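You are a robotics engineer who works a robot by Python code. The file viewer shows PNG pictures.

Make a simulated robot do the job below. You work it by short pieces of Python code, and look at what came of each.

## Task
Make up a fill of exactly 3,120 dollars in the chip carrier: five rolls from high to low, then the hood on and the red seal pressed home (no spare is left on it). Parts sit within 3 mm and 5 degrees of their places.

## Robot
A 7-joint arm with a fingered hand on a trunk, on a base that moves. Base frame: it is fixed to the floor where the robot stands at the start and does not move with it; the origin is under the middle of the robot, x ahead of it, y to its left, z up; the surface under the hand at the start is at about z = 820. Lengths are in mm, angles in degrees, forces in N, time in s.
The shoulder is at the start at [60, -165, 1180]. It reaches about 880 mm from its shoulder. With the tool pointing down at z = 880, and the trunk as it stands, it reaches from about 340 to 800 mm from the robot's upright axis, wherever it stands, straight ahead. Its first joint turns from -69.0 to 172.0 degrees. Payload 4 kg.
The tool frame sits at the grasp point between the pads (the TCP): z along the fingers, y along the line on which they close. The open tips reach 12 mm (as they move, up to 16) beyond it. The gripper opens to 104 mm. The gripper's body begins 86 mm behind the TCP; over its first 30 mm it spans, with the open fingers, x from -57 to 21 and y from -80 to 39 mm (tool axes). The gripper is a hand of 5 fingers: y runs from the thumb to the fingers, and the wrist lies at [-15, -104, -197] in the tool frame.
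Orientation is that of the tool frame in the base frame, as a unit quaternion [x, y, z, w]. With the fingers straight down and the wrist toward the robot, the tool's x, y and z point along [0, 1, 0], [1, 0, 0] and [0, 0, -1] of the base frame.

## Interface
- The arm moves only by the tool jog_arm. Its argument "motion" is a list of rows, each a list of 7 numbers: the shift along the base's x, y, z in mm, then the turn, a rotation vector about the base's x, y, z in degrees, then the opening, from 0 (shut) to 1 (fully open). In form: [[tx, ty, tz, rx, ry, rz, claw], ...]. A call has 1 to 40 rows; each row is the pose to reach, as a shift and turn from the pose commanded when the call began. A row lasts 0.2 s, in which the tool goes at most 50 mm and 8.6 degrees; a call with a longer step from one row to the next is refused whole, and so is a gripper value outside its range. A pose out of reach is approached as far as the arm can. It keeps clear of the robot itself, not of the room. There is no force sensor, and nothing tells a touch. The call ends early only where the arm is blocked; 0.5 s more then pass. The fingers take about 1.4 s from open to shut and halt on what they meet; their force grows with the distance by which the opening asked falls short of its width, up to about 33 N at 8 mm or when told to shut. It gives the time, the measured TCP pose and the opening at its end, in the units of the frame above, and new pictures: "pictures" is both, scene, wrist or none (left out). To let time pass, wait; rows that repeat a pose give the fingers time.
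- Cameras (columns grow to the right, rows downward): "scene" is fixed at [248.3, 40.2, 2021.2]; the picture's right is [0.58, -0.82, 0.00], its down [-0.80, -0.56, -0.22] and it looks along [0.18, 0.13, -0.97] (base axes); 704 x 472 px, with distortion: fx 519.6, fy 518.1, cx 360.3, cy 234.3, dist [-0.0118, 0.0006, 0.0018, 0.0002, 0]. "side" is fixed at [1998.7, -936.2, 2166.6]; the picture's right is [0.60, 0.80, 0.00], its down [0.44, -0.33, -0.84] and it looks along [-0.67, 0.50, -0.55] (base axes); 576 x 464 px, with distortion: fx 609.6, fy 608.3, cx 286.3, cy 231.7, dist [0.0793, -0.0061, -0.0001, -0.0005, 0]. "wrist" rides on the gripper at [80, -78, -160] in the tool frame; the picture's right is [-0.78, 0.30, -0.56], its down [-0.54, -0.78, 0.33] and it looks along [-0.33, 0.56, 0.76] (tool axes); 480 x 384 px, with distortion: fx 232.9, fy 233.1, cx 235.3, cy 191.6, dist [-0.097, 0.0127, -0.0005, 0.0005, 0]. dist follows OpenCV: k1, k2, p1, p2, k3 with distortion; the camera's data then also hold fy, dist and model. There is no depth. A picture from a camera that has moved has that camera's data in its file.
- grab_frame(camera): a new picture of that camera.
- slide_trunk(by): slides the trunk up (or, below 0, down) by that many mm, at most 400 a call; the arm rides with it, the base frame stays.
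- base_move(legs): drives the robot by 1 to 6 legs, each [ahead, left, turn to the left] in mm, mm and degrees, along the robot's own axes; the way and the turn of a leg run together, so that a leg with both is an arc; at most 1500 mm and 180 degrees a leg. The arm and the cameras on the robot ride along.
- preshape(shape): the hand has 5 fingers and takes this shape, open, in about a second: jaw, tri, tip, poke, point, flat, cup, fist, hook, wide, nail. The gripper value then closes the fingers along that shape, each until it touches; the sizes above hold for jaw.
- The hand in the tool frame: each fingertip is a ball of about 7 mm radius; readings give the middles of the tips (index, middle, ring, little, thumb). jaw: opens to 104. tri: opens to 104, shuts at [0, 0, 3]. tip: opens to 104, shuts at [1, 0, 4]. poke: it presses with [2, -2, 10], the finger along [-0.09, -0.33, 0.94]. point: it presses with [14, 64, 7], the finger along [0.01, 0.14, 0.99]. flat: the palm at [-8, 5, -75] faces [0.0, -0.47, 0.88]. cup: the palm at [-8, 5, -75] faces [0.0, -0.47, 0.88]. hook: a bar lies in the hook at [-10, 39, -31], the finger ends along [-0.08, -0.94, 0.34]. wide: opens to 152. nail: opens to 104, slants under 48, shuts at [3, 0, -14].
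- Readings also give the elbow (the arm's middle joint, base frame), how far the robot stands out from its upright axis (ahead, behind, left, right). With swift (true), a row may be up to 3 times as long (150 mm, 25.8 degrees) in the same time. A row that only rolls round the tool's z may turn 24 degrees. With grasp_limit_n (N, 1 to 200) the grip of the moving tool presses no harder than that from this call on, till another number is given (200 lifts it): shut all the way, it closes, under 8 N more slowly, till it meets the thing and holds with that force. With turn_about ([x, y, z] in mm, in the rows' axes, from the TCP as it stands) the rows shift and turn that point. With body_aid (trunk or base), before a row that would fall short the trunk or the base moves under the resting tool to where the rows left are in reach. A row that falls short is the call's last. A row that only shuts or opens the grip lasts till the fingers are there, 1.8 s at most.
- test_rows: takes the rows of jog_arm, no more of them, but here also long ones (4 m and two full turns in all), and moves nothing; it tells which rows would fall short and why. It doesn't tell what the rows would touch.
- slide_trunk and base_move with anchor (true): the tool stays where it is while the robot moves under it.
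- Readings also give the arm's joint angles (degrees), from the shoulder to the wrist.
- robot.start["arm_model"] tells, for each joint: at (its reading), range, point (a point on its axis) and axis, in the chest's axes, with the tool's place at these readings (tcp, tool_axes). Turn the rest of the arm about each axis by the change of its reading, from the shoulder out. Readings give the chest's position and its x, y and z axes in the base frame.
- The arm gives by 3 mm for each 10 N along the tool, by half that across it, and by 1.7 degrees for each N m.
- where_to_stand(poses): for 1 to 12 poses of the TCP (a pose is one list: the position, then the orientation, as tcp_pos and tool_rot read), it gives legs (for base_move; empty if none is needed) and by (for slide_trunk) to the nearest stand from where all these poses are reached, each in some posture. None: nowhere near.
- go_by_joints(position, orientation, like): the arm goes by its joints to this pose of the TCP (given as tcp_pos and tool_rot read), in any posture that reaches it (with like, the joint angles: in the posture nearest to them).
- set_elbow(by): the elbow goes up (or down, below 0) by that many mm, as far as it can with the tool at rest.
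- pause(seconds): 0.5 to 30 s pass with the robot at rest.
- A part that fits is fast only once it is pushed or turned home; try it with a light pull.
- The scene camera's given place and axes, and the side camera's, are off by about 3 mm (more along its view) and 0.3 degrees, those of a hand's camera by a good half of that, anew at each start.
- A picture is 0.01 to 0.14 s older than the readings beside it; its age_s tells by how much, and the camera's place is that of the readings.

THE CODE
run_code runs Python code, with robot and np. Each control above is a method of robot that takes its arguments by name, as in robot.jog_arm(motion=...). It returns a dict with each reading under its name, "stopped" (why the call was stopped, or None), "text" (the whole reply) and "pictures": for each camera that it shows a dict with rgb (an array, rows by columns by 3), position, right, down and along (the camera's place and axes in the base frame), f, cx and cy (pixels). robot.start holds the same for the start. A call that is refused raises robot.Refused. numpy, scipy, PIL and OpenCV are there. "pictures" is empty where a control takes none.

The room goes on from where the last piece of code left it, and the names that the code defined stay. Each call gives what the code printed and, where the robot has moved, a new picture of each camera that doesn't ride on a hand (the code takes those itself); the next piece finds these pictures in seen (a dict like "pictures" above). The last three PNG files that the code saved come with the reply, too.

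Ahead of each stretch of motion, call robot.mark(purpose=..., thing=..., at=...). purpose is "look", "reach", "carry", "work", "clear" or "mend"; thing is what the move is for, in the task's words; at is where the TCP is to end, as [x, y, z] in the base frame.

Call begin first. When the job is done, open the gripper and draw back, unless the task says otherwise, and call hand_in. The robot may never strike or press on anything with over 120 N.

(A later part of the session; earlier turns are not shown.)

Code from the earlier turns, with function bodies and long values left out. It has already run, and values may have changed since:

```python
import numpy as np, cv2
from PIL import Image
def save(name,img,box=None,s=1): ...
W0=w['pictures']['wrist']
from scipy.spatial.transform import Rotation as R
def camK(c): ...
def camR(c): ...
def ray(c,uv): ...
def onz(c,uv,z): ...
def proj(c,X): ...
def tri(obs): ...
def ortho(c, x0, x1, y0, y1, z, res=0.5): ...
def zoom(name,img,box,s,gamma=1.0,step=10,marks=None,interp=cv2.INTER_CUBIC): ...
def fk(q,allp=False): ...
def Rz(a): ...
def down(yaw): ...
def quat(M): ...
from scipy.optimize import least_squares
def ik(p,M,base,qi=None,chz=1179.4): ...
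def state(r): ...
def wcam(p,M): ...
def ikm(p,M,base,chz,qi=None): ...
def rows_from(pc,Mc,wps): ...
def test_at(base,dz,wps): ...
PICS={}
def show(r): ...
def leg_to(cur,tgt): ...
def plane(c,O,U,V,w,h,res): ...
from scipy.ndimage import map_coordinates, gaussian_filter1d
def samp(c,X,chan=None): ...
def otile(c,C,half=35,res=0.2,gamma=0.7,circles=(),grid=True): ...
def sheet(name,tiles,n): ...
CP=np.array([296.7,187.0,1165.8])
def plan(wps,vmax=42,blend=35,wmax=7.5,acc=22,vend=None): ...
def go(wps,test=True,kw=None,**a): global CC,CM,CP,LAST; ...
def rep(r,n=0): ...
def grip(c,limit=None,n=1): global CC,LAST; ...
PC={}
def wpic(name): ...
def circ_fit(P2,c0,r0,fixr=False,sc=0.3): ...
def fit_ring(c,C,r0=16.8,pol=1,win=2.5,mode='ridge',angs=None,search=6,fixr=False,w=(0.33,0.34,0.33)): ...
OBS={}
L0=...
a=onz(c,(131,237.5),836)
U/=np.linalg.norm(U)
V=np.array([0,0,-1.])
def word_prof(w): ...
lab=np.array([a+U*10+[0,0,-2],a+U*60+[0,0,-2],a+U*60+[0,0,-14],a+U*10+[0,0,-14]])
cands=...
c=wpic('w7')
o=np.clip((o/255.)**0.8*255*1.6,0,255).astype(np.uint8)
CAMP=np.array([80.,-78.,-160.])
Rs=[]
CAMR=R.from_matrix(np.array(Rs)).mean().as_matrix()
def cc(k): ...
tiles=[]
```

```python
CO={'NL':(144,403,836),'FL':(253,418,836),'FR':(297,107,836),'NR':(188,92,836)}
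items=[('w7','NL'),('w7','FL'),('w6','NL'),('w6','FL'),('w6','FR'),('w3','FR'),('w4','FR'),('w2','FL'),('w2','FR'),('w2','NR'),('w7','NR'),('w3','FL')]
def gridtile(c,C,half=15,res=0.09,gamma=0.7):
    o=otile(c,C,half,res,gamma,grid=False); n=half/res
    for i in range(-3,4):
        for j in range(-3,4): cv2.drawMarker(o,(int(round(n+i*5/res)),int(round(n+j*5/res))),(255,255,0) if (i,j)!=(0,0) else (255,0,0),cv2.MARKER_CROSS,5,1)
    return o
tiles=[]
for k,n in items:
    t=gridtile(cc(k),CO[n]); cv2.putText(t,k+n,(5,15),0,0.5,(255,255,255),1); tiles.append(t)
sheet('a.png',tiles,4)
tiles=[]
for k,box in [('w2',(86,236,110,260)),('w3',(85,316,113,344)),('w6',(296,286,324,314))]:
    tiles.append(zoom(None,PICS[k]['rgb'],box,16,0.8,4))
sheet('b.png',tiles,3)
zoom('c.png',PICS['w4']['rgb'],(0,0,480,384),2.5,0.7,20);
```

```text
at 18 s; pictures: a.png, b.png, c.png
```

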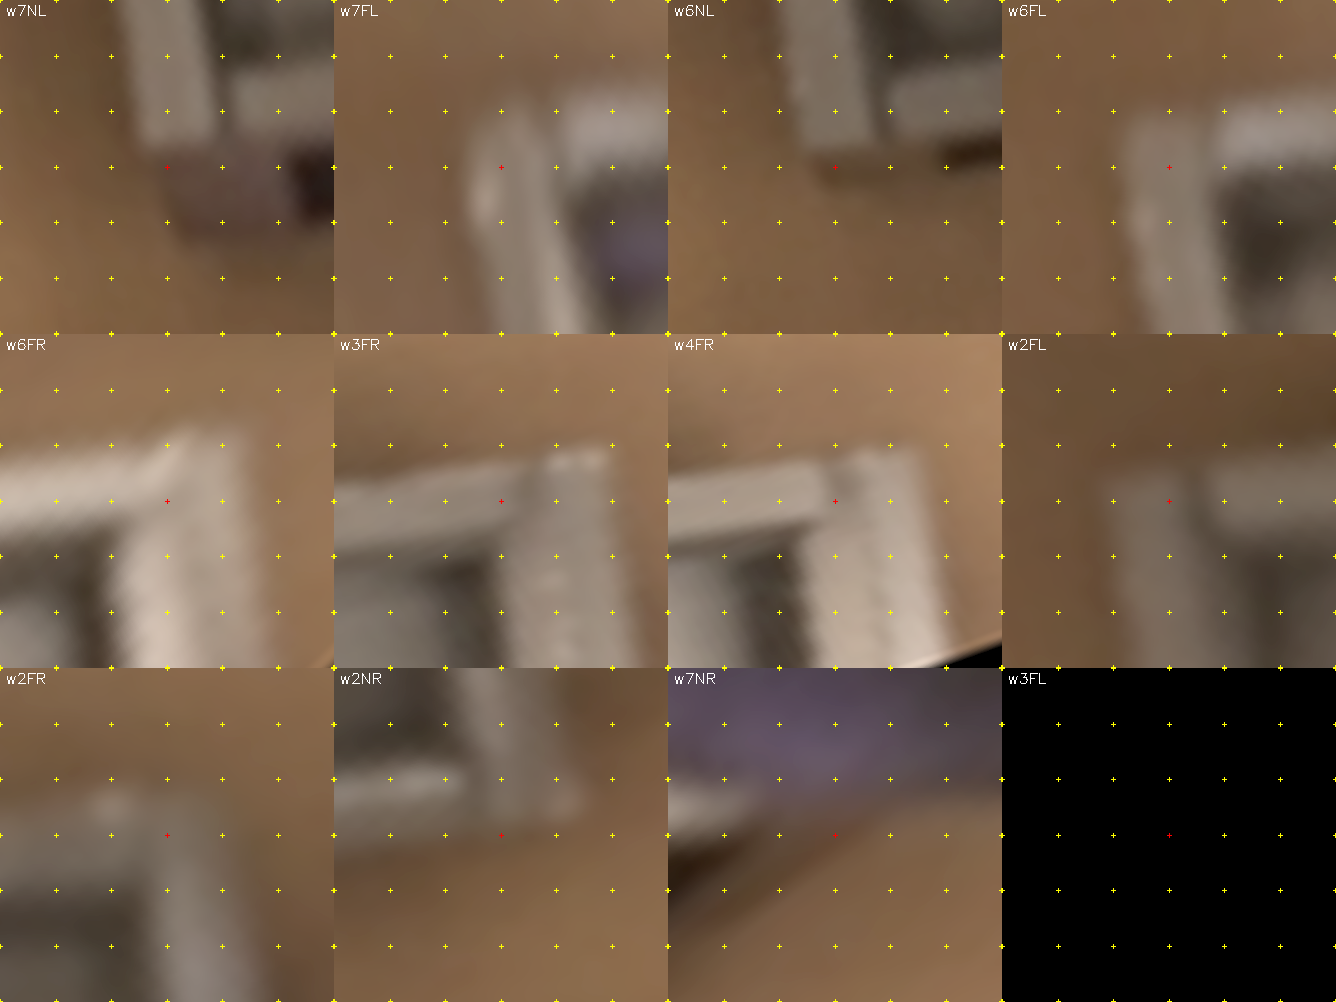

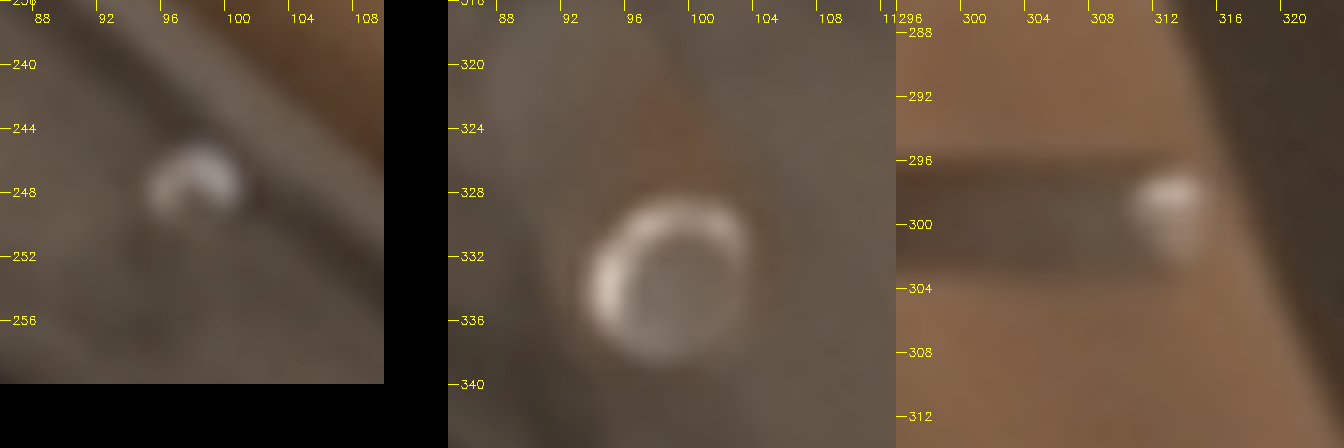

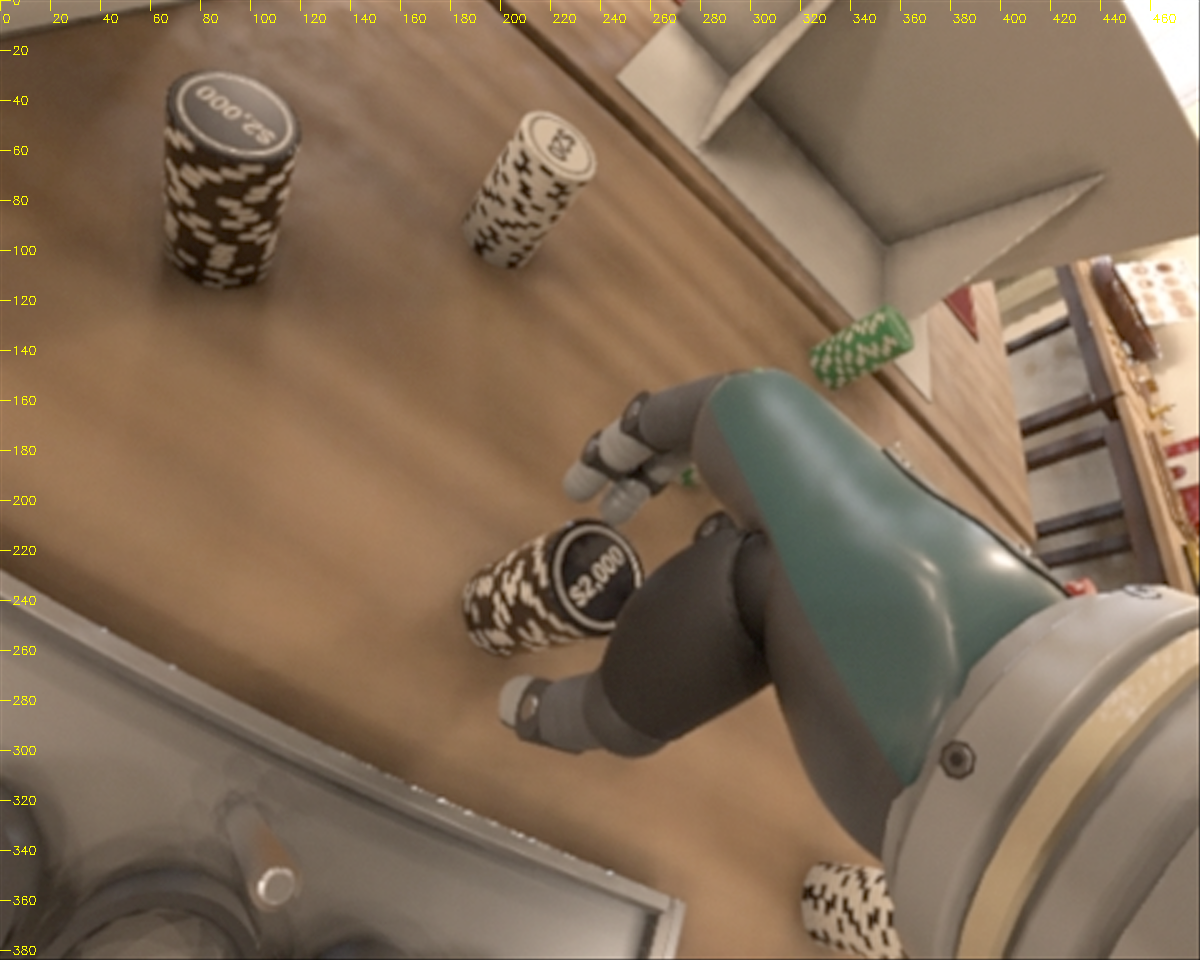

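```python
def addpick(k,n,C,dx,dy): OBS[(k,n)]=proj(cc(k),np.array(C,float)+[dx,dy,0])[0]
for k,n,dx,dy in [('w7','NL',1.7,2.5),('w7','FL',5.7,3.4),('w6','NL',.9,3.0),('w6','FL',4.2,4.2),('w6','FR',6.9,-6.9),('w3','FR',5,-9.7),('w4','FR',4.8,-7.3),('w2','FL',1.9,5.9),('w2','FR',4.3,-4.8),('w2','NR',1.5,-7.9)]: addpick(k,n,CO[n],dx,dy)
for k,uv in [('w2',(98.1,248)),('w3',(99,333.6)),('w4',(110.2,354.4)),('w6',(313.6,299.7))]: OBS[(k,'post')]=np.array(uv)
for k in ['blackA','blackB','whiteB']:
    C,rr,n,Pn=fit_ring(PICS['w4'],np.array(L0[k])-[0,0,1],15.6,-1 if 'white' in k else 1); print(k,C.round(1),rr,n); OBS[('w4',k)]=proj(PICS['w4'],C)[0]
tiles=[]
for k,n,C in [('w7','s1',(191.5,366,858)),('w6','s2',(201,310,858)),('w6','s3',(210,253.5,858)),('w6','s4',(218.5,197,858))]:
    C,rr,nn,Pn=fit_ring(cc(k),C,21.5,1,2.0,'edge',search=0); print(k,n,C.round(1),rr,nn); OBS[(k,n)]=proj(cc(k),C)[0]
    tiles.append(otile(cc(k),C,32,0.18,0.5,circles=[(C[0],C[1],rr),(C[0],C[1],25.5)]))
sheet('a.png',tiles,4)
LM={k:np.array(v,float) for k,v in L0.items()}; LM.update({k:np.array(v,float) for k,v in CO.items()})
LM.update(post=np.array([250,258,923.]),s1=np.array([191.5,366,858]),s2=np.array([201,310,858.]),s3=np.array([210,253.5,858]),s4=np.array([218.5,197,858]))
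def pert(c,d):
    c2=dict(c); c2['position']=np.array(c['position'],float)+d[:3]; Rr=camR(c)@R.from_rotvec(np.radians(d[3:6])).as_matrix().T; c2['right'],c2['down'],c2['along']=Rr; return c2
def fproj(pos,Rr,c,X):
    Y=Rr@(X-pos); x,y=Y[0]/Y[2],Y[1]/Y[2]; k1,k2,p1,p2,k3=c['dist']; r2=x*x+y*y; g=1+k1*r2+k2*r2*r2
    return np.array([c['f']*(x*g+2*p1*x*y+p2*(r2+2*x*x))+c['cx'],c['fy']*(y*g+p1*(r2+2*y*y)+2*p2*x*y)+c['cy']])
def BA(extra=None,verbose=True):
    global BC,MOUNT,OFF
    pics=sorted({k for k,n in OBS}); lms=sorted({n for k,n in OBS}); npi=len(pics)
    base={k:(np.array(PICS[k]['position'],float),camR(PICS[k])) for k in pics}
    cmd={k:(PC[k][0]+PC[k][1]@CAMP,CAMR@PC[k][1].T) for k in pics if k in PC}
    def unpack(x):
        return x[:6],x[6:12],x[12:12+6*npi].reshape(-1,6),dict(zip(lms,x[12+6*npi:].reshape(-1,3)))
    def poses(m,D):
        out={}
        for k,d in zip(pics,D):
            p,Rr=base[k]; p=p+d[:3]; Rr=Rr@R.from_rotvec(np.radians(d[3:])).as_matrix().T; nom=(p,Rr)
            if k[0]=='w': p=p+Rr.T@m[:3]; Rr=R.from_rotvec(np.radians(m[3:])).as_matrix()@Rr
            out[k]=(p,Rr,nom)
        return out
    def f(x):
        m,off,D,X=unpack(x); ps=poses(m,D); r=[m[:3]/1.7,m[3:]/0.18,off[:3]/3,off[3:]/0.3]
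        for k,d in zip(pics,D):
            r+= [d[:3]/0.9,d[3:]/0.12] if k[0]=='w' else [d[:3]/4,d[3:]/0.3]
            if k in cmd:
                p,Rr=ps[k][2]; r+=[(p-cmd[k][0]-off[:3])/0.7,(np.degrees(R.from_matrix(Rr.T@cmd[k][1]).as_rotvec())-off[3:])/0.15]
        for (k,n),uv in OBS.items(): r.append((fproj(ps[k][0],ps[k][1],PICS[k],X[n])-uv)/SIG.get((k,n),SIG.get(n,0.25)))
        if extra: r.append(extra(X))
        return np.concatenate(r)
    x0=np.r_[np.zeros(12+6*npi),np.concatenate([LM[n] for n in lms])]
    s=least_squares(f,x0,loss='soft_l1',f_scale=1.5,max_nfev=30); m,off,D,X=unpack(s.x); ps=poses(m,D); LM.update(X); MOUNT=m; OFF=off
    BC={}
    for k in pics:
        c=dict(PICS[k]); c['position']=ps[k][0]; c['right'],c['down'],c['along']=ps[k][1]; BC[k]=c
    print('cost',s.cost,'mount',m.round(2),'off',off.round(2))
    if verbose:
        for k,d in zip(pics,D): print(k,d.round(2),{n:(proj(BC[k],X[n])[0]-uv).round(1).tolist() for (kk,n),uv in OBS.items() if kk==k})
        for n in lms: print(n,X[n].round(1))
SIG={n:0.5 for n in ['NL','FL','FR','NR']}; SIG.update({n:0.4 for n in ['s1','s2','s3','s4','s5','post']})
def extra(X):
    r=[]
    ro=[X[n][2] for n in ['blackA','blackB','whiteB','greenA','whiteA','greenB','red']]; r+=list((np.array(ro)-np.mean(ro))/0.1)
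    cz=[X[n][2] for n in CO]; r+=list((np.array(cz)-np.mean(cz))/0.1)
    u=X['NL']-X['NR']; v=X['FL']-X['NL']; r+=list((X['NL']+X['FR']-X['FL']-X['NR'])/0.2)+[u@v/np.linalg.norm(u)/0.2]
    cen=(X['NL']+X['FR'])/2; uh=u/np.linalg.norm(u); vh=v/np.linalg.norm(v)
    r+=[(X['post']-cen)@uh/0.3,(X['s3']-cen)@uh/0.3]
    d=X['s2']-X['s3']; r+=list((X['s1']-X['s2']-d)/0.1)+list((X['s3']-X['s4']-d)/0.1)+[d@vh/0.05,d[2]/0.02]
    return np.array(r)
BA(extra)
u=LM['NL']-LM['NR']; v=LM['FL']-LM['NL']; cen=(LM['NL']+LM['FR'])/2; vh=v/np.linalg.norm(v)
print('dims',np.linalg.norm(u),np.linalg.norm(v),'yaw',np.degrees(np.arctan2(v[1],v[0])),'cen',cen,'post',(LM['post']-cen)@vh,'row',(LM['s3']-cen)@vh,'pitch',np.linalg.norm(LM['s2']-LM['s3']))
```

```text
blackA [357.8 221.  886. ] 15.624531853898242 53
blackB [393.5 399.8 886. ] 15.658093968930727 60
whiteB [511.5 336.5 886. ] 15.530020153102885 49
w7 s1 [192.8 365.9 858. ] 21.291957136752 42
w6 s2 [201.6 309.8 858. ] 21.013117896424557 36
w6 s3 [210.7 253.3 858. ] 21.591356384854755 27
w6 s4 [218.3 197.4 858. ] 21.28773196070916 33
cost 18.496953567633685 mount [ 0.03  0.12 -0.46  0.04 -0.06 -0.05] off [-0.73 -0.39  1.45  0.09  0.05  0.18]
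s0 [-1.48 -1.71 -1.99 -0.3   0.21  0.1 ] {'blackA': [0.0, -0.0], 'blackB': [0.0, 0.0], 'whiteB': [-0.0, 0.0], 'greenA': [0.1, 0.0], 'whiteA': [-0.0, 0.0], 'greenB': [-0.0, -0.0], 'red': [0.0, -0.0]}
w0 [-0.47  0.    0.52  0.01  0.05 -0.01] {'greenA': [-0.1, -0.1], 'whiteA': [0.0, 0.1], 'greenB': [0.0, 0.0]}
w2 [-0.93  0.05 -0.19 -0.07 -0.1   0.01] {'blackA': [0.1, -0.0], 'blackB': [0.1, 0.1], 'whiteB': [-0.0, -0.2], 'greenA': [-0.0, 0.1], 'FL': [-0.0, 0.2], 'FR': [0.3, 0.0], 'NR': [-0.4, -0.5], 'post': [0.0, 0.1]}
w3 [ 0.3   0.86  0.38  0.09  0.03 -0.07] {'blackA': [-0.0, -0.0], 'blackB': [0.0, -0.0], 'whiteB': [0.0, 0.0], 'whiteA': [-0.0, -0.1], 'FR': [-0.1, 0.3], 'post': [-0.1, -0.1]}
w4 [ 0.8  -0.47 -0.44 -0.05 -0.03 -0.04] {'FR': [0.3, -0.3], 'post': [0.0, 0.0], 'blackA': [-0.0, 0.1], 'blackB': [-0.1, -0.0], 'whiteB': [0.0, 0.0]}
w6 [ 0.23 -0.58 -0.42  0.11 -0.05  0.  ] {'NL': [0.1, 0.1], 'FL': [0.1, -0.1], 'FR': [-0.0, 0.1], 'post': [0.0, -0.0], 's2': [0.2, -0.4], 's3': [-0.4, 0.1], 's4': [0.1, 0.1]}
w7 [ 0.14  0.33  0.12 -0.08  0.04  0.03] {'NL': [-0.1, 0.1], 'FL': [-0.3, -0.1], 's1': [0.2, 0.1]}
FL [254.8 421.5 839.2]
FR [301.4 100.5 839.2]
NL [143.  405.2 839.2]
NR [189.6  84.2 839.2]
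blackA [358.8 219.7 885. ]
blackB [395.  399.6 885. ]
greenA [495.8 182.6 885. ]
greenB [686.  103.6 885. ]
post [252.3 257.2 918.7]
red [ 674.3 -213.   885. ]
s1 [193.8 365.7 856.8]
s2 [202.1 308.4 856.8]
s3 [210.5 251.2 856.8]
s4 [218.8 193.9 856.8]
whiteA [340.6  -7.1 885. ]
whiteB [513.9 335.6 885. ]
dims 324.3540577950923 112.99767208602694 yaw 8.289093661273933 cen [222.18983802 252.87857935 839.20588704] post 30.46025313267576 row -11.846724043900258 pitch 57.86220444625525
at 18 s; pictures: a.png
```

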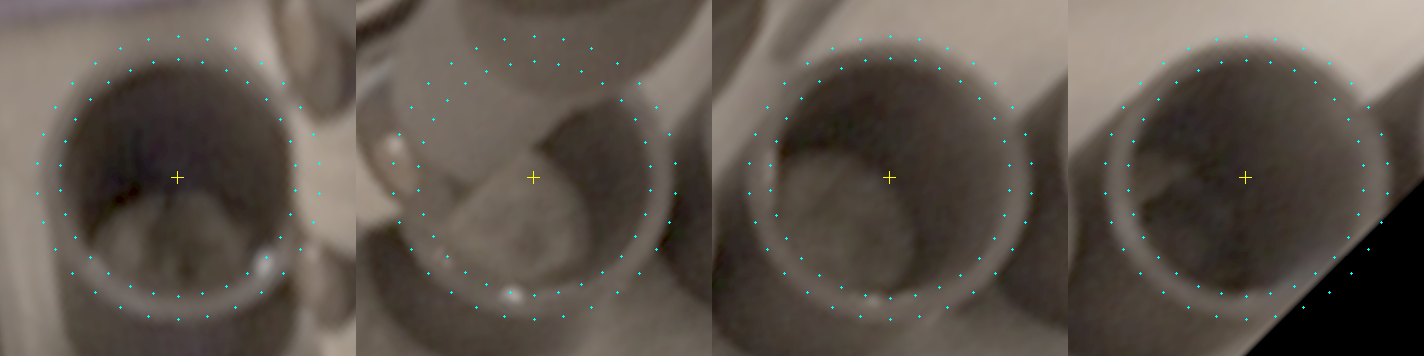

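```python
def nomcam(k=None,p=None,M=None):
    # calibrated camera for a commanded pose (BA frame)
    if k is not None: p,M=PC[k][0],PC[k][1]
    pos=p+M@CAMP+OFF[:3]; Rr=CAMR@M.T@R.from_rotvec(np.radians(OFF[3:])).as_matrix().T
    pos=pos+Rr.T@MOUNT[:3]; Rr=R.from_rotvec(np.radians(MOUNT[3:])).as_matrix()@Rr
    c=dict(W0 if k is None else PICS[k]); c['position']=pos; c['right'],c['down'],c['along']=Rr; return c
print([round(fit_ring(BC[k],LM[n],15.6,-1 if 'white' in n else 1,search=0)[1],2) for k,n in [('w3','blackA'),('w3','blackB'),('w4','blackA'),('w4','blackB'),('w0','whiteA')]])
RR=15.66
def ring3d(c,C,pol=1,angs=None,search=4):
    C=np.array(C,float)
    for i in range(3):
        C,rr,n,Pn=fit_ring(c,C,RR,pol,1.8,angs=angs,search=search if i==0 else 0)
        C=c['position']+(C-c['position'])*RR/rr
    return C,n
def circle(C,r,n=60,ax=None):
    A=np.linspace(0,2*np.pi,n,endpoint=False); return np.array(C)+np.c_[np.cos(A),np.sin(A),0*A]*r
def cylmarks(c,top,bot,r=19.5):
    d=c['position'][:2]-top[:2]; D=np.linalg.norm(d); a0=np.arctan2(d[1],d[0]); da=np.arccos(r/D); L=[]
    for s in (-1,1):
        o=np.array([np.cos(a0+s*da),np.sin(a0+s*da),0])*r; L.append(np.linspace(top+o,bot+o,14))
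    A=np.linspace(a0-da,a0+da,25); L.append(bot+np.c_[np.cos(A),np.sin(A),0*A]*r)
    return [(proj(c,circle(top,r)),(0,255,255)),(proj(c,np.vstack(L)),(0,255,255))]
tiles=[]
for k in ['w4','w7','w6']:
    c=BC[k]; top,n=ring3d(c,PC[k][0]+[0,0,13]); print(k,top.round(1),n,'rel cmd tool',(PC[k][1].T@(top-PC[k][0])).round(1))
    tiles.append(zoom(None,c['rgb'],(160,200,262,272),7,0.6,20,cylmarks(c,top,top-[0,0,66])+([(proj(c,circle(LM['s1'],21.5)),(255,0,0))] if k=='w6' else [])))
sheet('a.png',tiles,2)
```

```text
[np.float64(15.77), np.float64(15.75), np.float64(15.75), np.float64(15.75), np.float64(15.67)]
w4 [358.4 220.1 885.8] 52 rel cmd tool [  0.2   0.6 -13.8]
w7 [104.8 318.4 924.1] 49 rel cmd tool [ -1.4  -0.8 -12.1]
w6 [192.  362.6 940.9] 47 rel cmd tool [ -1.1  -0.8 -12.9]
at 18 s; pictures: a.png
```

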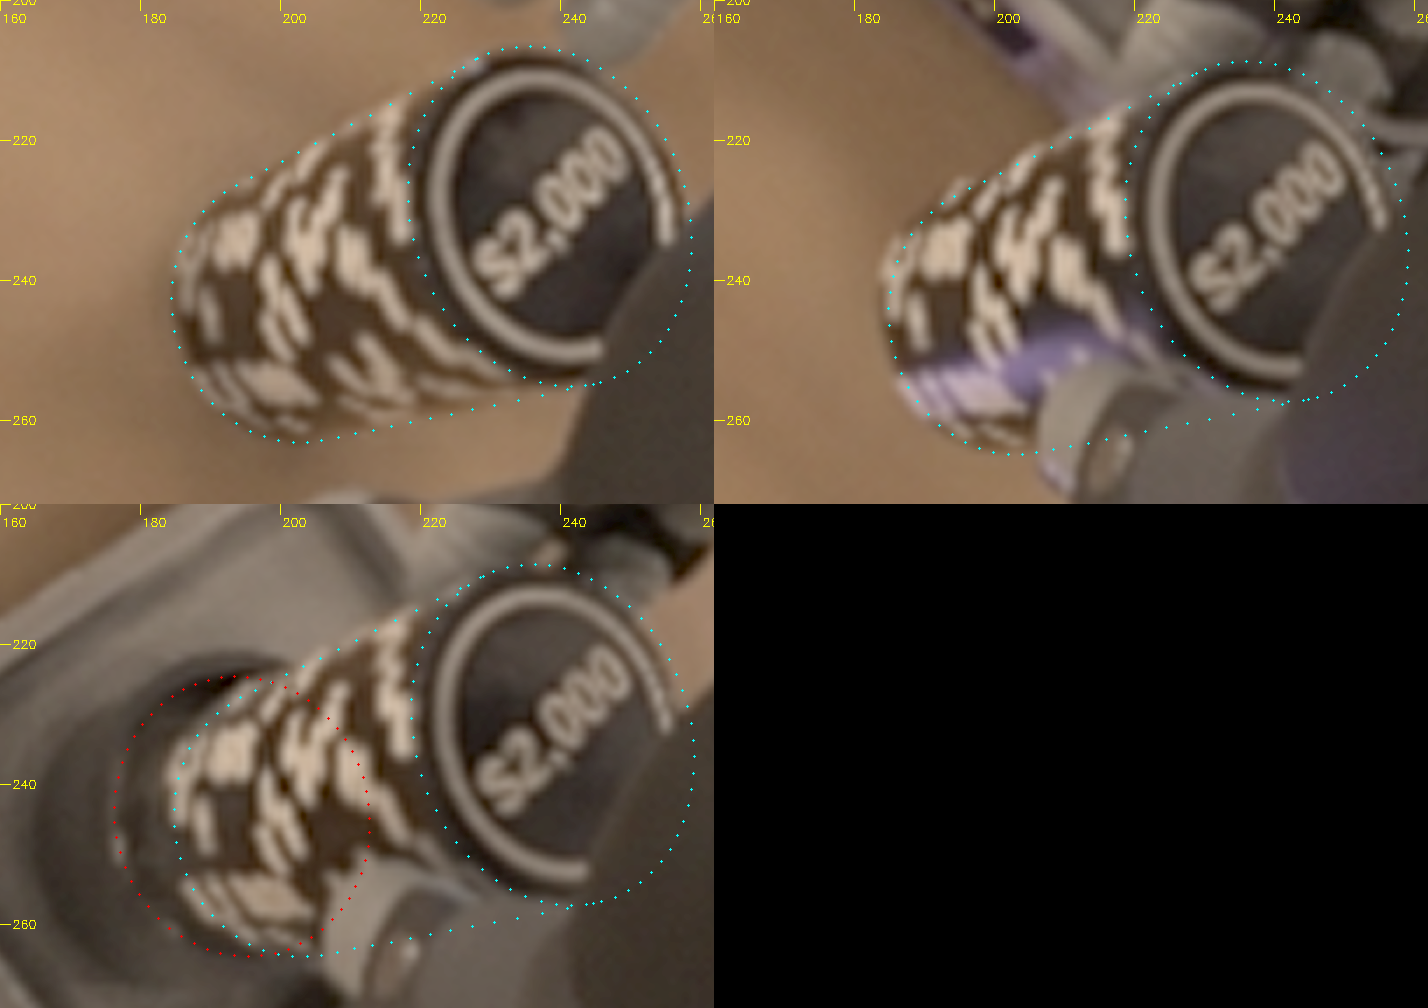

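```python
RR=15.74
def hp(c,s0=0.6,s1=4):
    g=np.log(np.asarray(c['rgb']).astype(float).mean(2)+15); return cv2.GaussianBlur(g,(0,0),s0)-cv2.GaussianBlur(g,(0,0),s1)
THUMB=np.array([(203,252),(225,249),(240,252),(243,238),(256,222),(300,200),(300,300),(203,300)],np.float32)
def track(c0,top0,c1,p0_,M0_,p1_,M1_,zmin=-64):
    d=c0['position'][:2]-top0[:2]; a0=np.arctan2(d[1],d[0])
    A,Z=np.meshgrid(a0+np.radians(np.arange(-58,58.1,3)),np.arange(zmin,-2,1.2)); X=np.c_[19.5*np.cos(A.ravel()),19.5*np.sin(A.ravel()),Z.ravel()]
    A,Rr=np.meshgrid(np.radians(np.arange(0,360,5)),np.arange(3,18,1.0)); X=np.vstack([X,np.c_[Rr.ravel()*np.cos(A.ravel()),Rr.ravel()*np.sin(A.ravel()),0*A.ravel()]])
    uv=proj(c0,X+top0); keep=np.array([cv2.pointPolygonTest(THUMB,(float(u),float(v)),False)<0 for u,v in uv]); X=X[keep]; uv=uv[keep]
    Rel=M1_@M0_.T; t1=p1_+Rel@(top0-p0_); x=np.zeros(6)
    for s0 in (1.5,0.7):
        I0=map_coordinates(hp(c0,s0),[uv[:,1],uv[:,0]],order=3); H1=hp(c1,s0)
        from scipy.ndimage import spline_filter
        H1=spline_filter(H1)
        def f(x):
            Y=X@(R.from_rotvec(np.radians(x[3:])).as_matrix()@Rel).T+t1+x[:3]; u=proj(c1,Y); I=map_coordinates(H1,[u[:,1],u[:,0]],order=3,prefilter=False)
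            return (I-I.mean())/I.std()-(I0-I0.mean())/I0.std()
        s=least_squares(f,x,loss='soft_l1',f_scale=0.4,diff_step=None,x_scale=1.0); x=s.x
    Rt=R.from_rotvec(np.radians(x[3:])).as_matrix(); top=t1+x[:3]; bot=top+Rt@Rel@np.array([0,0,-66.])
    print('track rms',np.sqrt(np.mean(f(x)**2)).round(2),'top',top.round(1),'bot',bot.round(1),'tilt',x[3:].round(1),'| tool top',(M1_.T@(top-p1_)).round(1),'bot',(M1_.T@(bot-p1_)).round(1))
    return top,bot
for k in ['w6','w7']:
    top,bot=track(BC['w4'],LM['blackA'],BC[k],*PC['w4'][:2],*PC[k][:2])
top,bot=track(nomcam('w4'),LM['blackA'],nomcam('w5'),*PC['w4'][:2],*PC['w5'][:2])
```

```text
track rms 0.41 top [192.  362.7 940.8] bot [190.9 363.4 874.8] tilt [ 0.6  1.  -1.1] | tool top [ -1.1  -0.8 -12.8] bot [ 0.1 -1.3 53.2]
track rms 0.34 top [104.9 318.4 923.8] bot [104.  319.7 857.8] tilt [ 1.2  0.8 -1.3] | tool top [ -1.5  -0.7 -11.8] bot [ 0.1 -1.  54.2]
track rms 0.13 top [357.2 219.  885.5] bot [357.2 219.  819.5] tilt [-0.   0.1  0.1] | tool top [ -0.7  -0.7 -13.5] bot [-0.7 -0.8 52.5]
at 18 s; pictures: none, as the robot has not moved
```

```python
tiles=[]
for k,n in [('w7','s1'),('w6','s3'),('w6','s2')]:
    for z in (827,831):
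        C=LM[n].copy(); C[2]=z; tiles.append(otile(BC[k],C,34,0.15,0.45,circles=[(C[0],C[1],25.5),(C[0],C[1],21.5)]))
sheet('a.png',[tiles[i] for i in (0,2,4,1,3,5)],3)
```

```text
at 18 s; pictures: a.png
```

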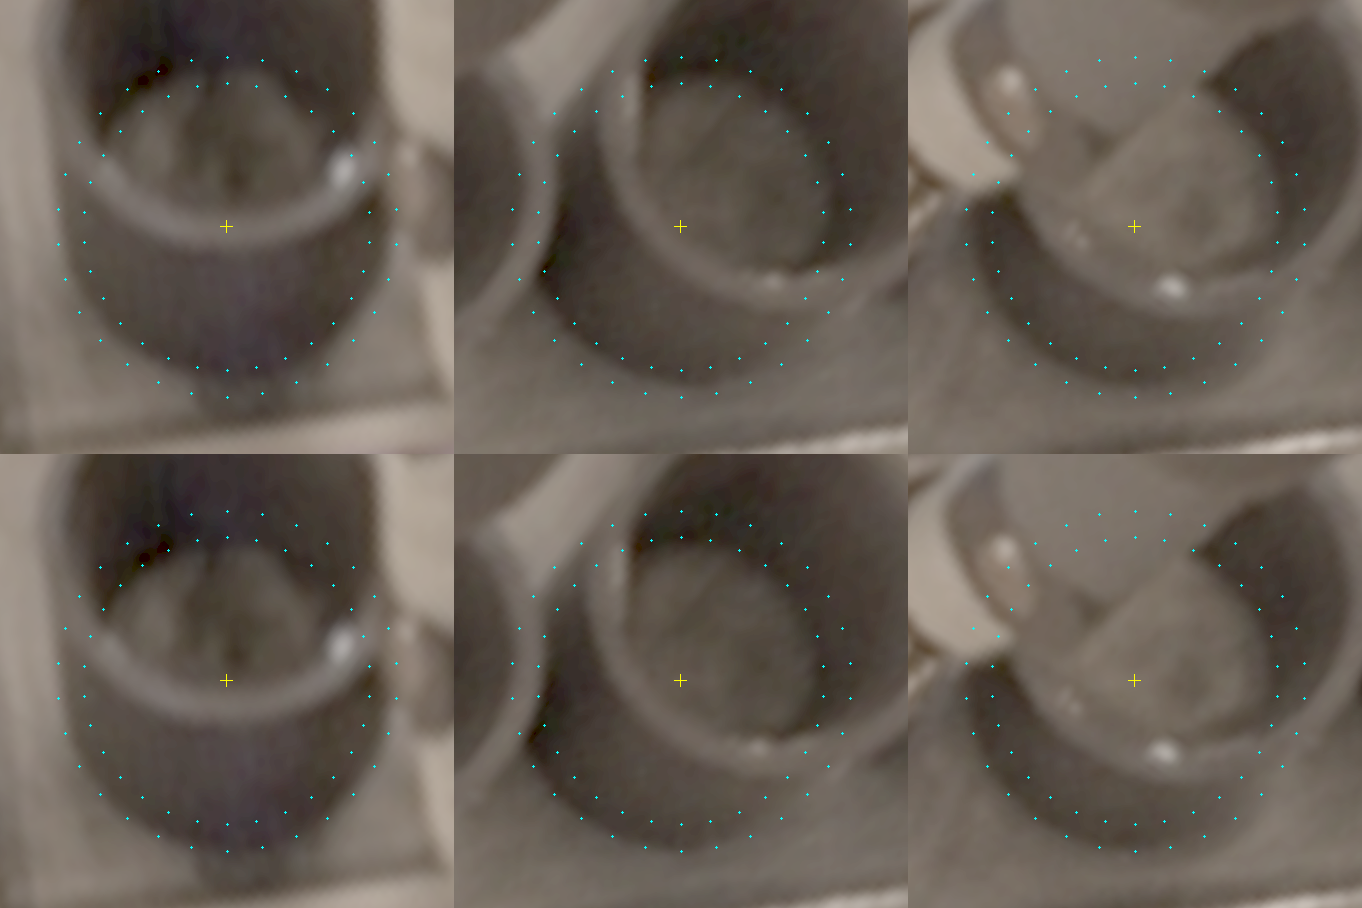

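```python
def place_pose(target,yaw,top_t,bot_t,frac=1.0):
    M=down(yaw); ax=M@(np.array(top_t)-np.array(bot_t)); ax/=np.linalg.norm(ax)
    rv=np.cross(ax,[0,0,1.]); M=R.from_rotvec(rv*frac).as_matrix()@M
    return np.array(target,float)-M@np.array(bot_t),M
TT,BT=np.array([-1.3,-0.75,-12.3]),np.array([0.1,-1.15,53.7])
pp,PM=place_pose([LM['s1'][0],LM['s1'][1],864],25,TT,BT); print(pp)
robot.mark(purpose='carry',thing='black $2,000 roll',at=list(pp-[0,0,33]))
r=go([((128,332,928),23,None),(pp+[0,0,10],PM,None),(pp,PM,None)],blend=[20,12])
c=wpic('w8'); c=nomcam('w8')
top,bot=track(BC['w4'],LM['blackA'],c,*PC['w4'][:2],*PC['w8'][:2])
def carrier_marks(c):
    L=[circle(LM[n],rr,48) for n in ['s1','s2','s3','s4','s5'] for rr in (25.5,)]
    q=[LM[n] for n in ['NL','FL','FR','NR']]
    L+=[np.linspace(q[i],q[(i+1)%4],60 if i%2 else 22) for i in range(4)]; L.append(circle(LM['post'],3,12))
    return [(proj(c,np.vstack(L)),(255,0,0))]
LM['s5']=2*LM['s4']-LM['s3']
zoom('a.png',c['rgb'],(110,160,330,384),6,0.6,20,cylmarks(c,top,bot)+carrier_marks(c));
```

```text
[194.07662826 366.98974675 917.69602735]
rows 5 t 19.1 stopped None cmd [194.1 367.  917.7] err [-1.1  0.6  0.2] [0.05 0.05 0.07] w 30.8 q [69.2, 0.0, -93.0, 106.9, 32.2, -100.9, 97.1] chest [-123.5, 52.5, 1226.0]
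w8 cam in cmd tool [  81.3  -78.7 -161.6]
track rms 0.39 top [194.1 365.8 930.1] bot [194.1 366.  864.1] tilt [ 1.1  0.9 -1. ] | tool top [ -1.4  -0.4 -12.4] bot [ 0.2 -0.8 53.6]
at 19 s; pictures: scene, side, a.png
```

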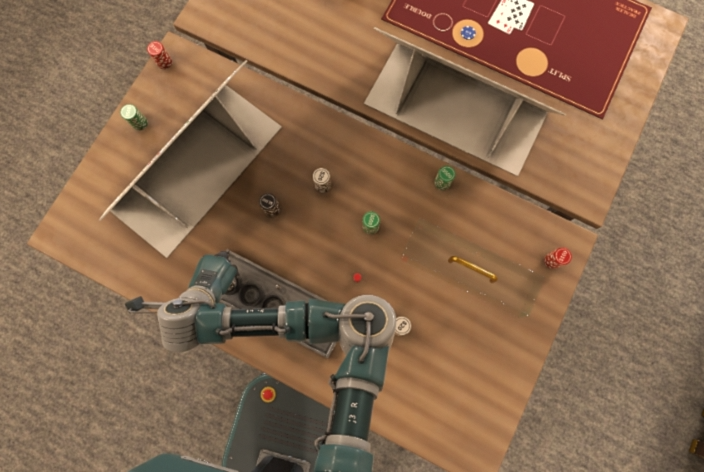

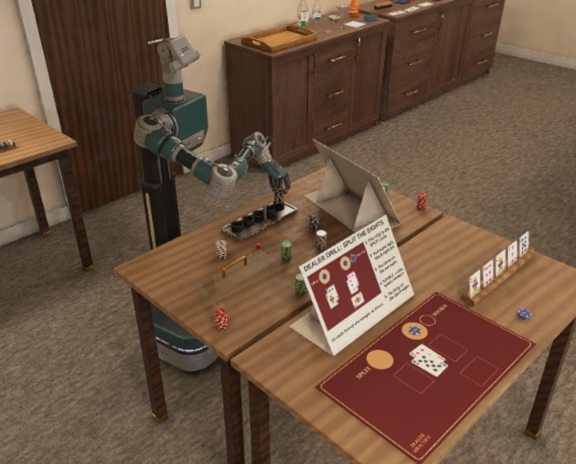

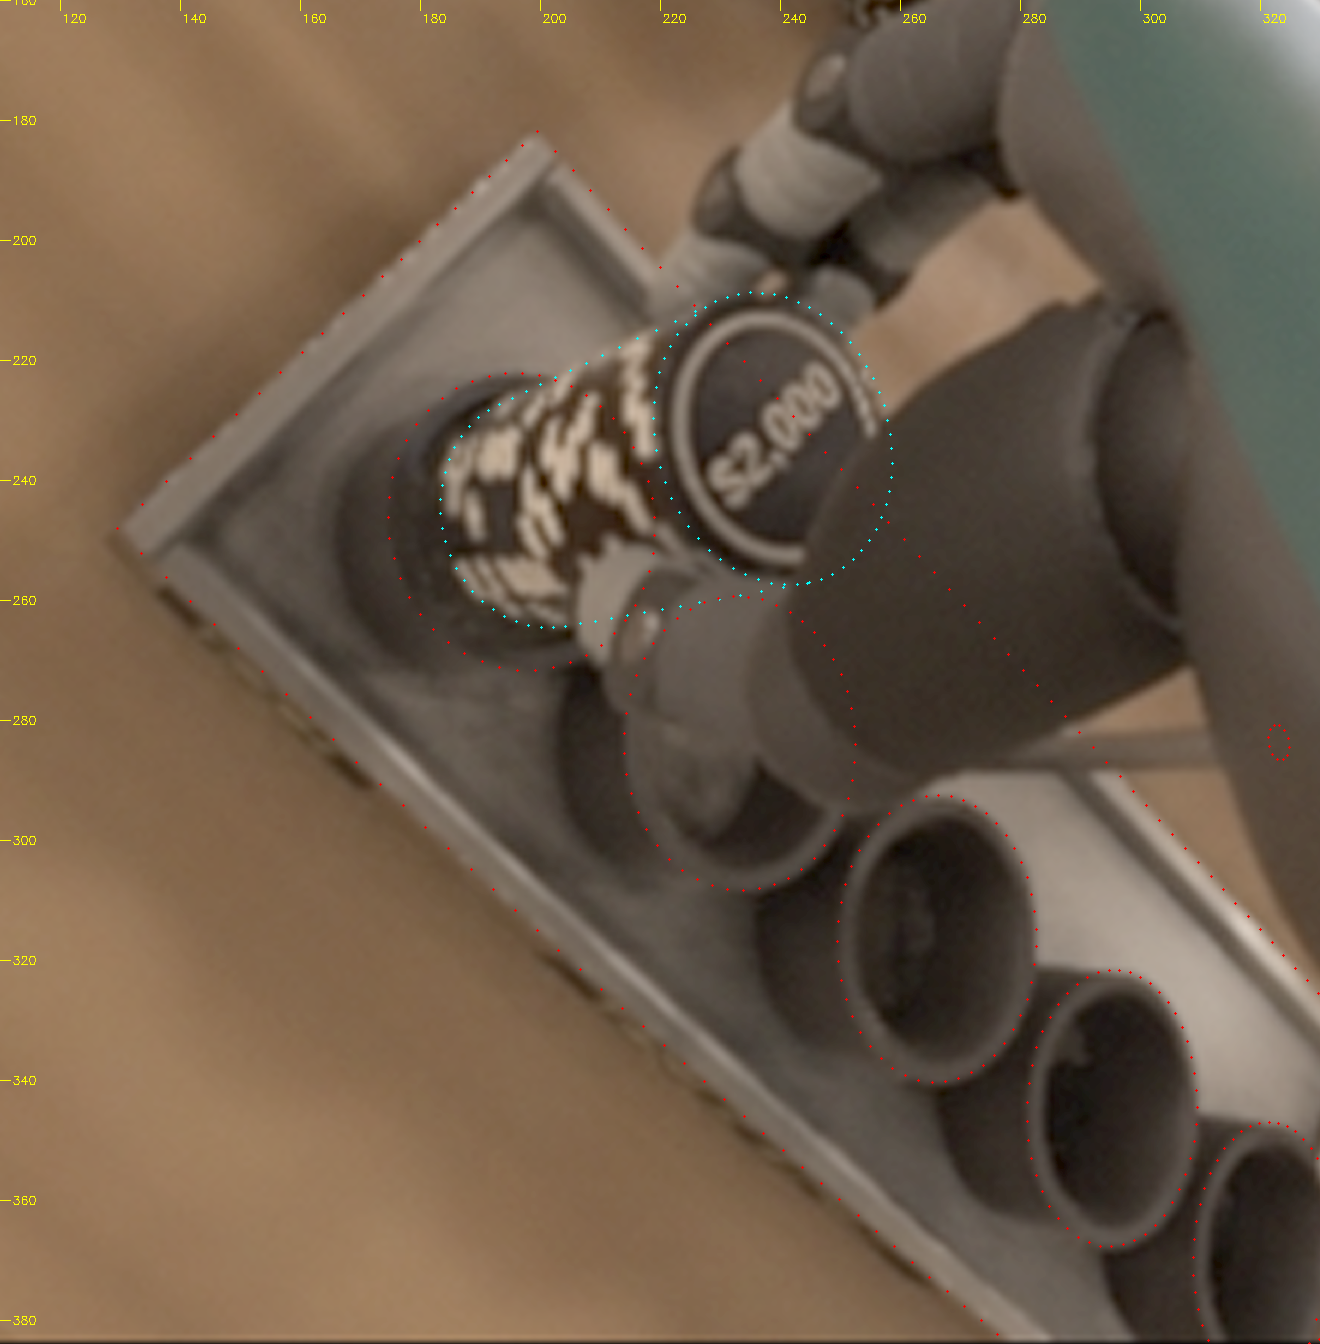

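```python
r=go([(CP+[-0.3,-0.3,-33],None,None)],vmax=12,acc=8)
wpic('w9'); c=nomcam('w9')
top,bot=track(BC['w4'],LM['blackA'],c,*PC['w4'][:2],*PC['w9'][:2],zmin=-38)
zoom('a.png',c['rgb'],(110,160,330,384),4,0.6,20,cylmarks(c,top,bot)+carrier_marks(c));
```

```text
rows 4 t 20.3 stopped None cmd [193.8 366.7 884.7] err [-1.1  1.1  0.2] [0.11 0.14 0.07] w 30.8 q [67.1, 0.3, -96.5, 104.9, 29.4, -97.6, 98.3] chest [-123.5, 52.5, 1226.0]
w9 cam in cmd tool [  78.6  -78.1 -161.6]
track rms 0.32 top [193.9 365.4 896.9] bot [193.8 365.7 830.9] tilt [ 1.2  0.9 -1. ] | tool top [ -1.5  -0.3 -12.2] bot [ 0.2 -0.7 53.8]
at 20 s; pictures: scene, side, a.png
```

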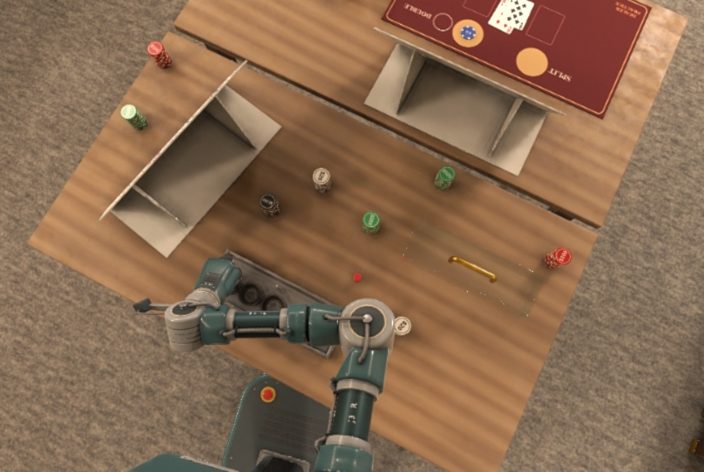

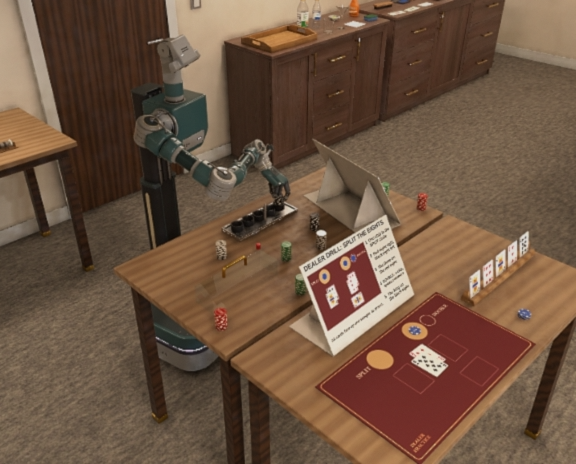

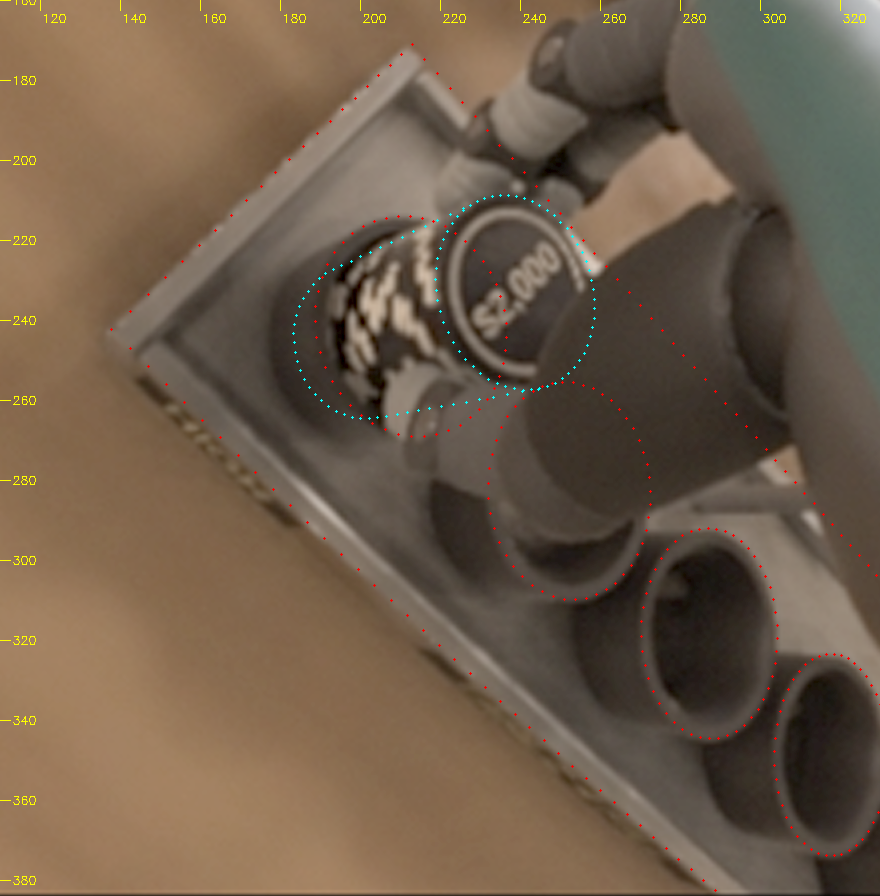

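```python
def scam(c):
    d=dict(BC['s0']); d['rgb']=c['rgb']; return d
for uv in [(418,218),(401,256),(544,276),(527,316)]: print('hood',onz(BC['s0'],uv,897).round(0))
robot.mark(purpose='clear',thing='black $2,000 roll',at=list(CP+[0,0,60]))
r=grip(0.56)
g=LM['greenA']; robot.mark(purpose='reach',thing='first green $500 roll',at=[g[0],g[1],872])
r=go([(CP+[0,0,68],None,None),((g[0],g[1],955),12,0.62),((g[0],g[1],915),12,0.62)],blend=[28,30])
wpic('w10'); c=nomcam('w10')
C,rr,n,_=fit_ring(c,g,RR,1); print(C,rr,n)
zoom('a.png',c['rgb'],(0,0,480,384),2.5,0.7,20,cylmarks(c,g,g-[0,0,66]));
```

```text
hood [556.  97. 897.]
hood [463.  79. 897.]
hood [ 607. -200.  897.]
hood [ 511. -215.  897.]
rows 1 t 22.0 stopped None cmd [193.8 366.7 884.7] err [-2.1  0.1  0.1] [0.11 0.14 0.07] w 58.5 q [67.0, 0.2, -96.5, 104.8, 29.4, -97.5, 98.4] chest [-123.7, 52.3, 1226.0]
[[9.6, 36.2, 4.2], [-9.4, 36.7, 3.9], [-24.8, -7.1, -56.5], [-36.1, -8.4, -62.0], [-0.9, -38.5, 2.6]]
rows 13 t 25.6 stopped None cmd [495.8 182.6 915. ] err [-0.9 -0.4  0.3] [0.07 0.09 0.5 ] w 64.4 q [71.7, 36.3, -84.0, 94.3, 39.8, -72.5, 72.4] chest [-122.6, 50.4, 1227.6]
w10 cam in cmd tool [  78.7  -80.2 -160.5]
[495.74414619 183.00565697 884.99660641] 15.781104622681976 60
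at 26 s; pictures: scene, side, a.png
```

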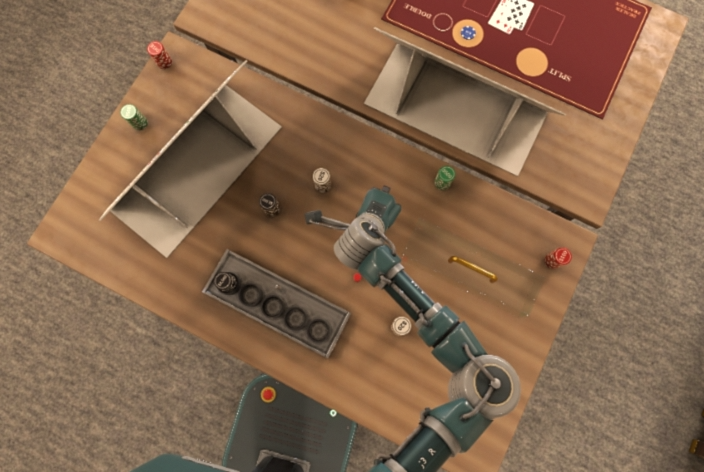

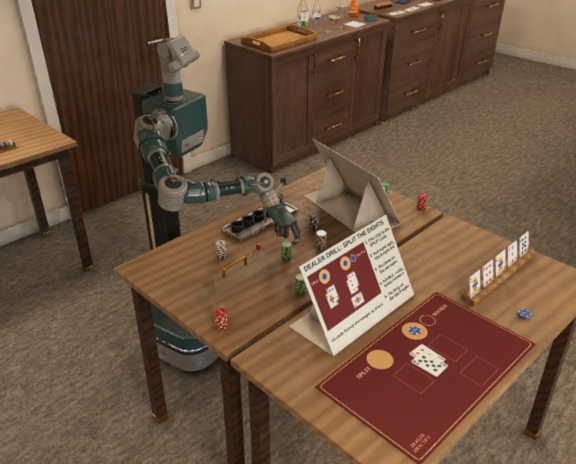

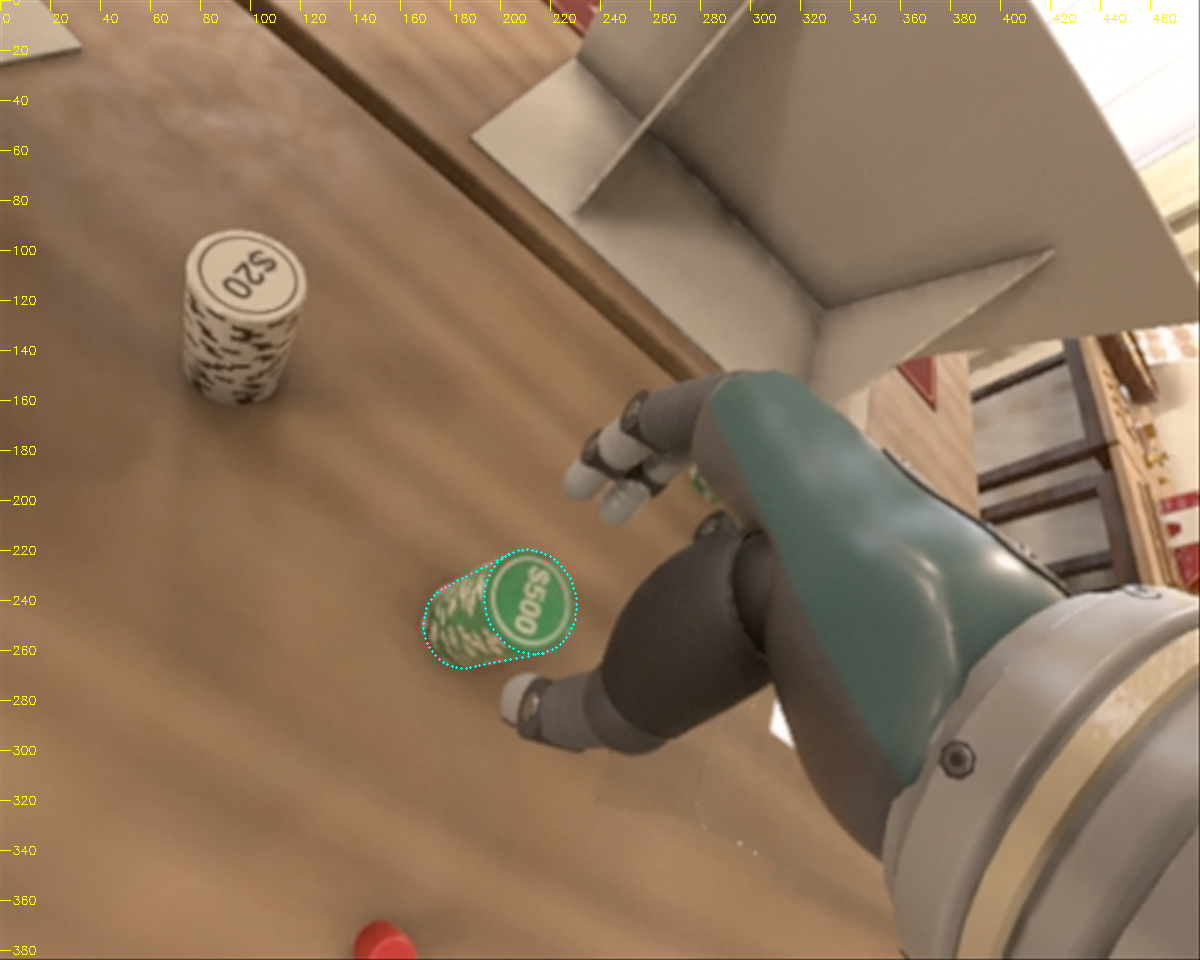

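```python
def pick(g,yaw,tag,z=872):
    M=down(yaw); p=np.array([g[0],g[1],z])-M@np.array([-0.8,-0.7,0])
    go([(p,yaw,0.62)],vmax=28)
    wpic(tag+'a'); C,rr,n,_=fit_ring(nomcam(tag+'a'),g,RR,-1 if 'white' in tag else 1,search=3); print('before',C.round(1),round(rr,2),n)
    grip(0.0,15); return C
def hover_check(tag,k,C,zmin=-64):
    wpic(k); c=nomcam(k)
    top,bot=track(nomcam(tag+'a'),C,c,*PC[tag+'a'][:2],*PC[k][:2],zmin=zmin)
    zoom('a.png',c['rgb'],(90,130,340,384),5,0.6,20,cylmarks(c,top,bot)+carrier_marks(c)); return top,bot
Cg=pick(C,12,'greenA')
pp,PM=place_pose([LM['s2'][0],LM['s2'][1],864],28,TT,BT,0.7)
robot.mark(purpose='carry',thing='first green $500 roll',at=list(pp-[0,0,33]))
r=go([(CP+[0,0,85],None,None),((290,320,960),22,None),(pp+[0,0,36],PM,None),(pp,PM,None)],blend=[35,45,22])
top,bot=hover_check('greenA','w11',Cg); print(LM['s2'])
```

```text
rows 3 t 26.6 stopped None cmd [496.3 183.9 872. ] err [-3.3  1.1  0.7] [0.07 0.09 0.5 ] w 64.4 q [67.7, 34.7, -84.9, 91.0, 35.8, -69.0, 73.7] chest [-122.6, 50.5, 1227.6]
greenAa cam in cmd tool [  80.1  -79.2 -161. ]
before [496.5 181.6 885. ] 15.75 47
rows 1 t 28.3 stopped None cmd [496.3 183.9 872. ] err [-3.1  0.9  1. ] [0.07 0.09 0.5 ] w 31.2 q [67.7, 34.8, -84.9, 91.0, 35.8, -69.0, 73.7] chest [-122.6, 50.4, 1227.6]
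[[8.6, 19.6, 4.2], [-9.5, 23.4, 3.3], [-24.6, -6.8, -57.0], [-35.3, -7.9, -62.9], [-0.4, -25.9, 3.1]]
rows 12 t 31.8 stopped None cmd [202.6 309.5 917.7] err [-1.7  1.1  0.3] [0.09 0.14 0.09] w 29.4 q [69.4, 10.2, -93.8, 118.6, 31.6, -99.8, 96.1] chest [-123.3, 51.9, 1224.9]
w11 cam in cmd tool [  81.   -77.7 -161.9]
track rms 0.56 top [203.1 306.8 930.1] bot [202.4 308.2 864.1] tilt [ 1.8  1.2 -1.9] | tool top [ -2.8  -0.8 -12.3] bot [-0.3 -1.  53.6]
[202.11834146 308.43432568 856.80387676]
at 32 s; pictures: scene, side, a.png
```

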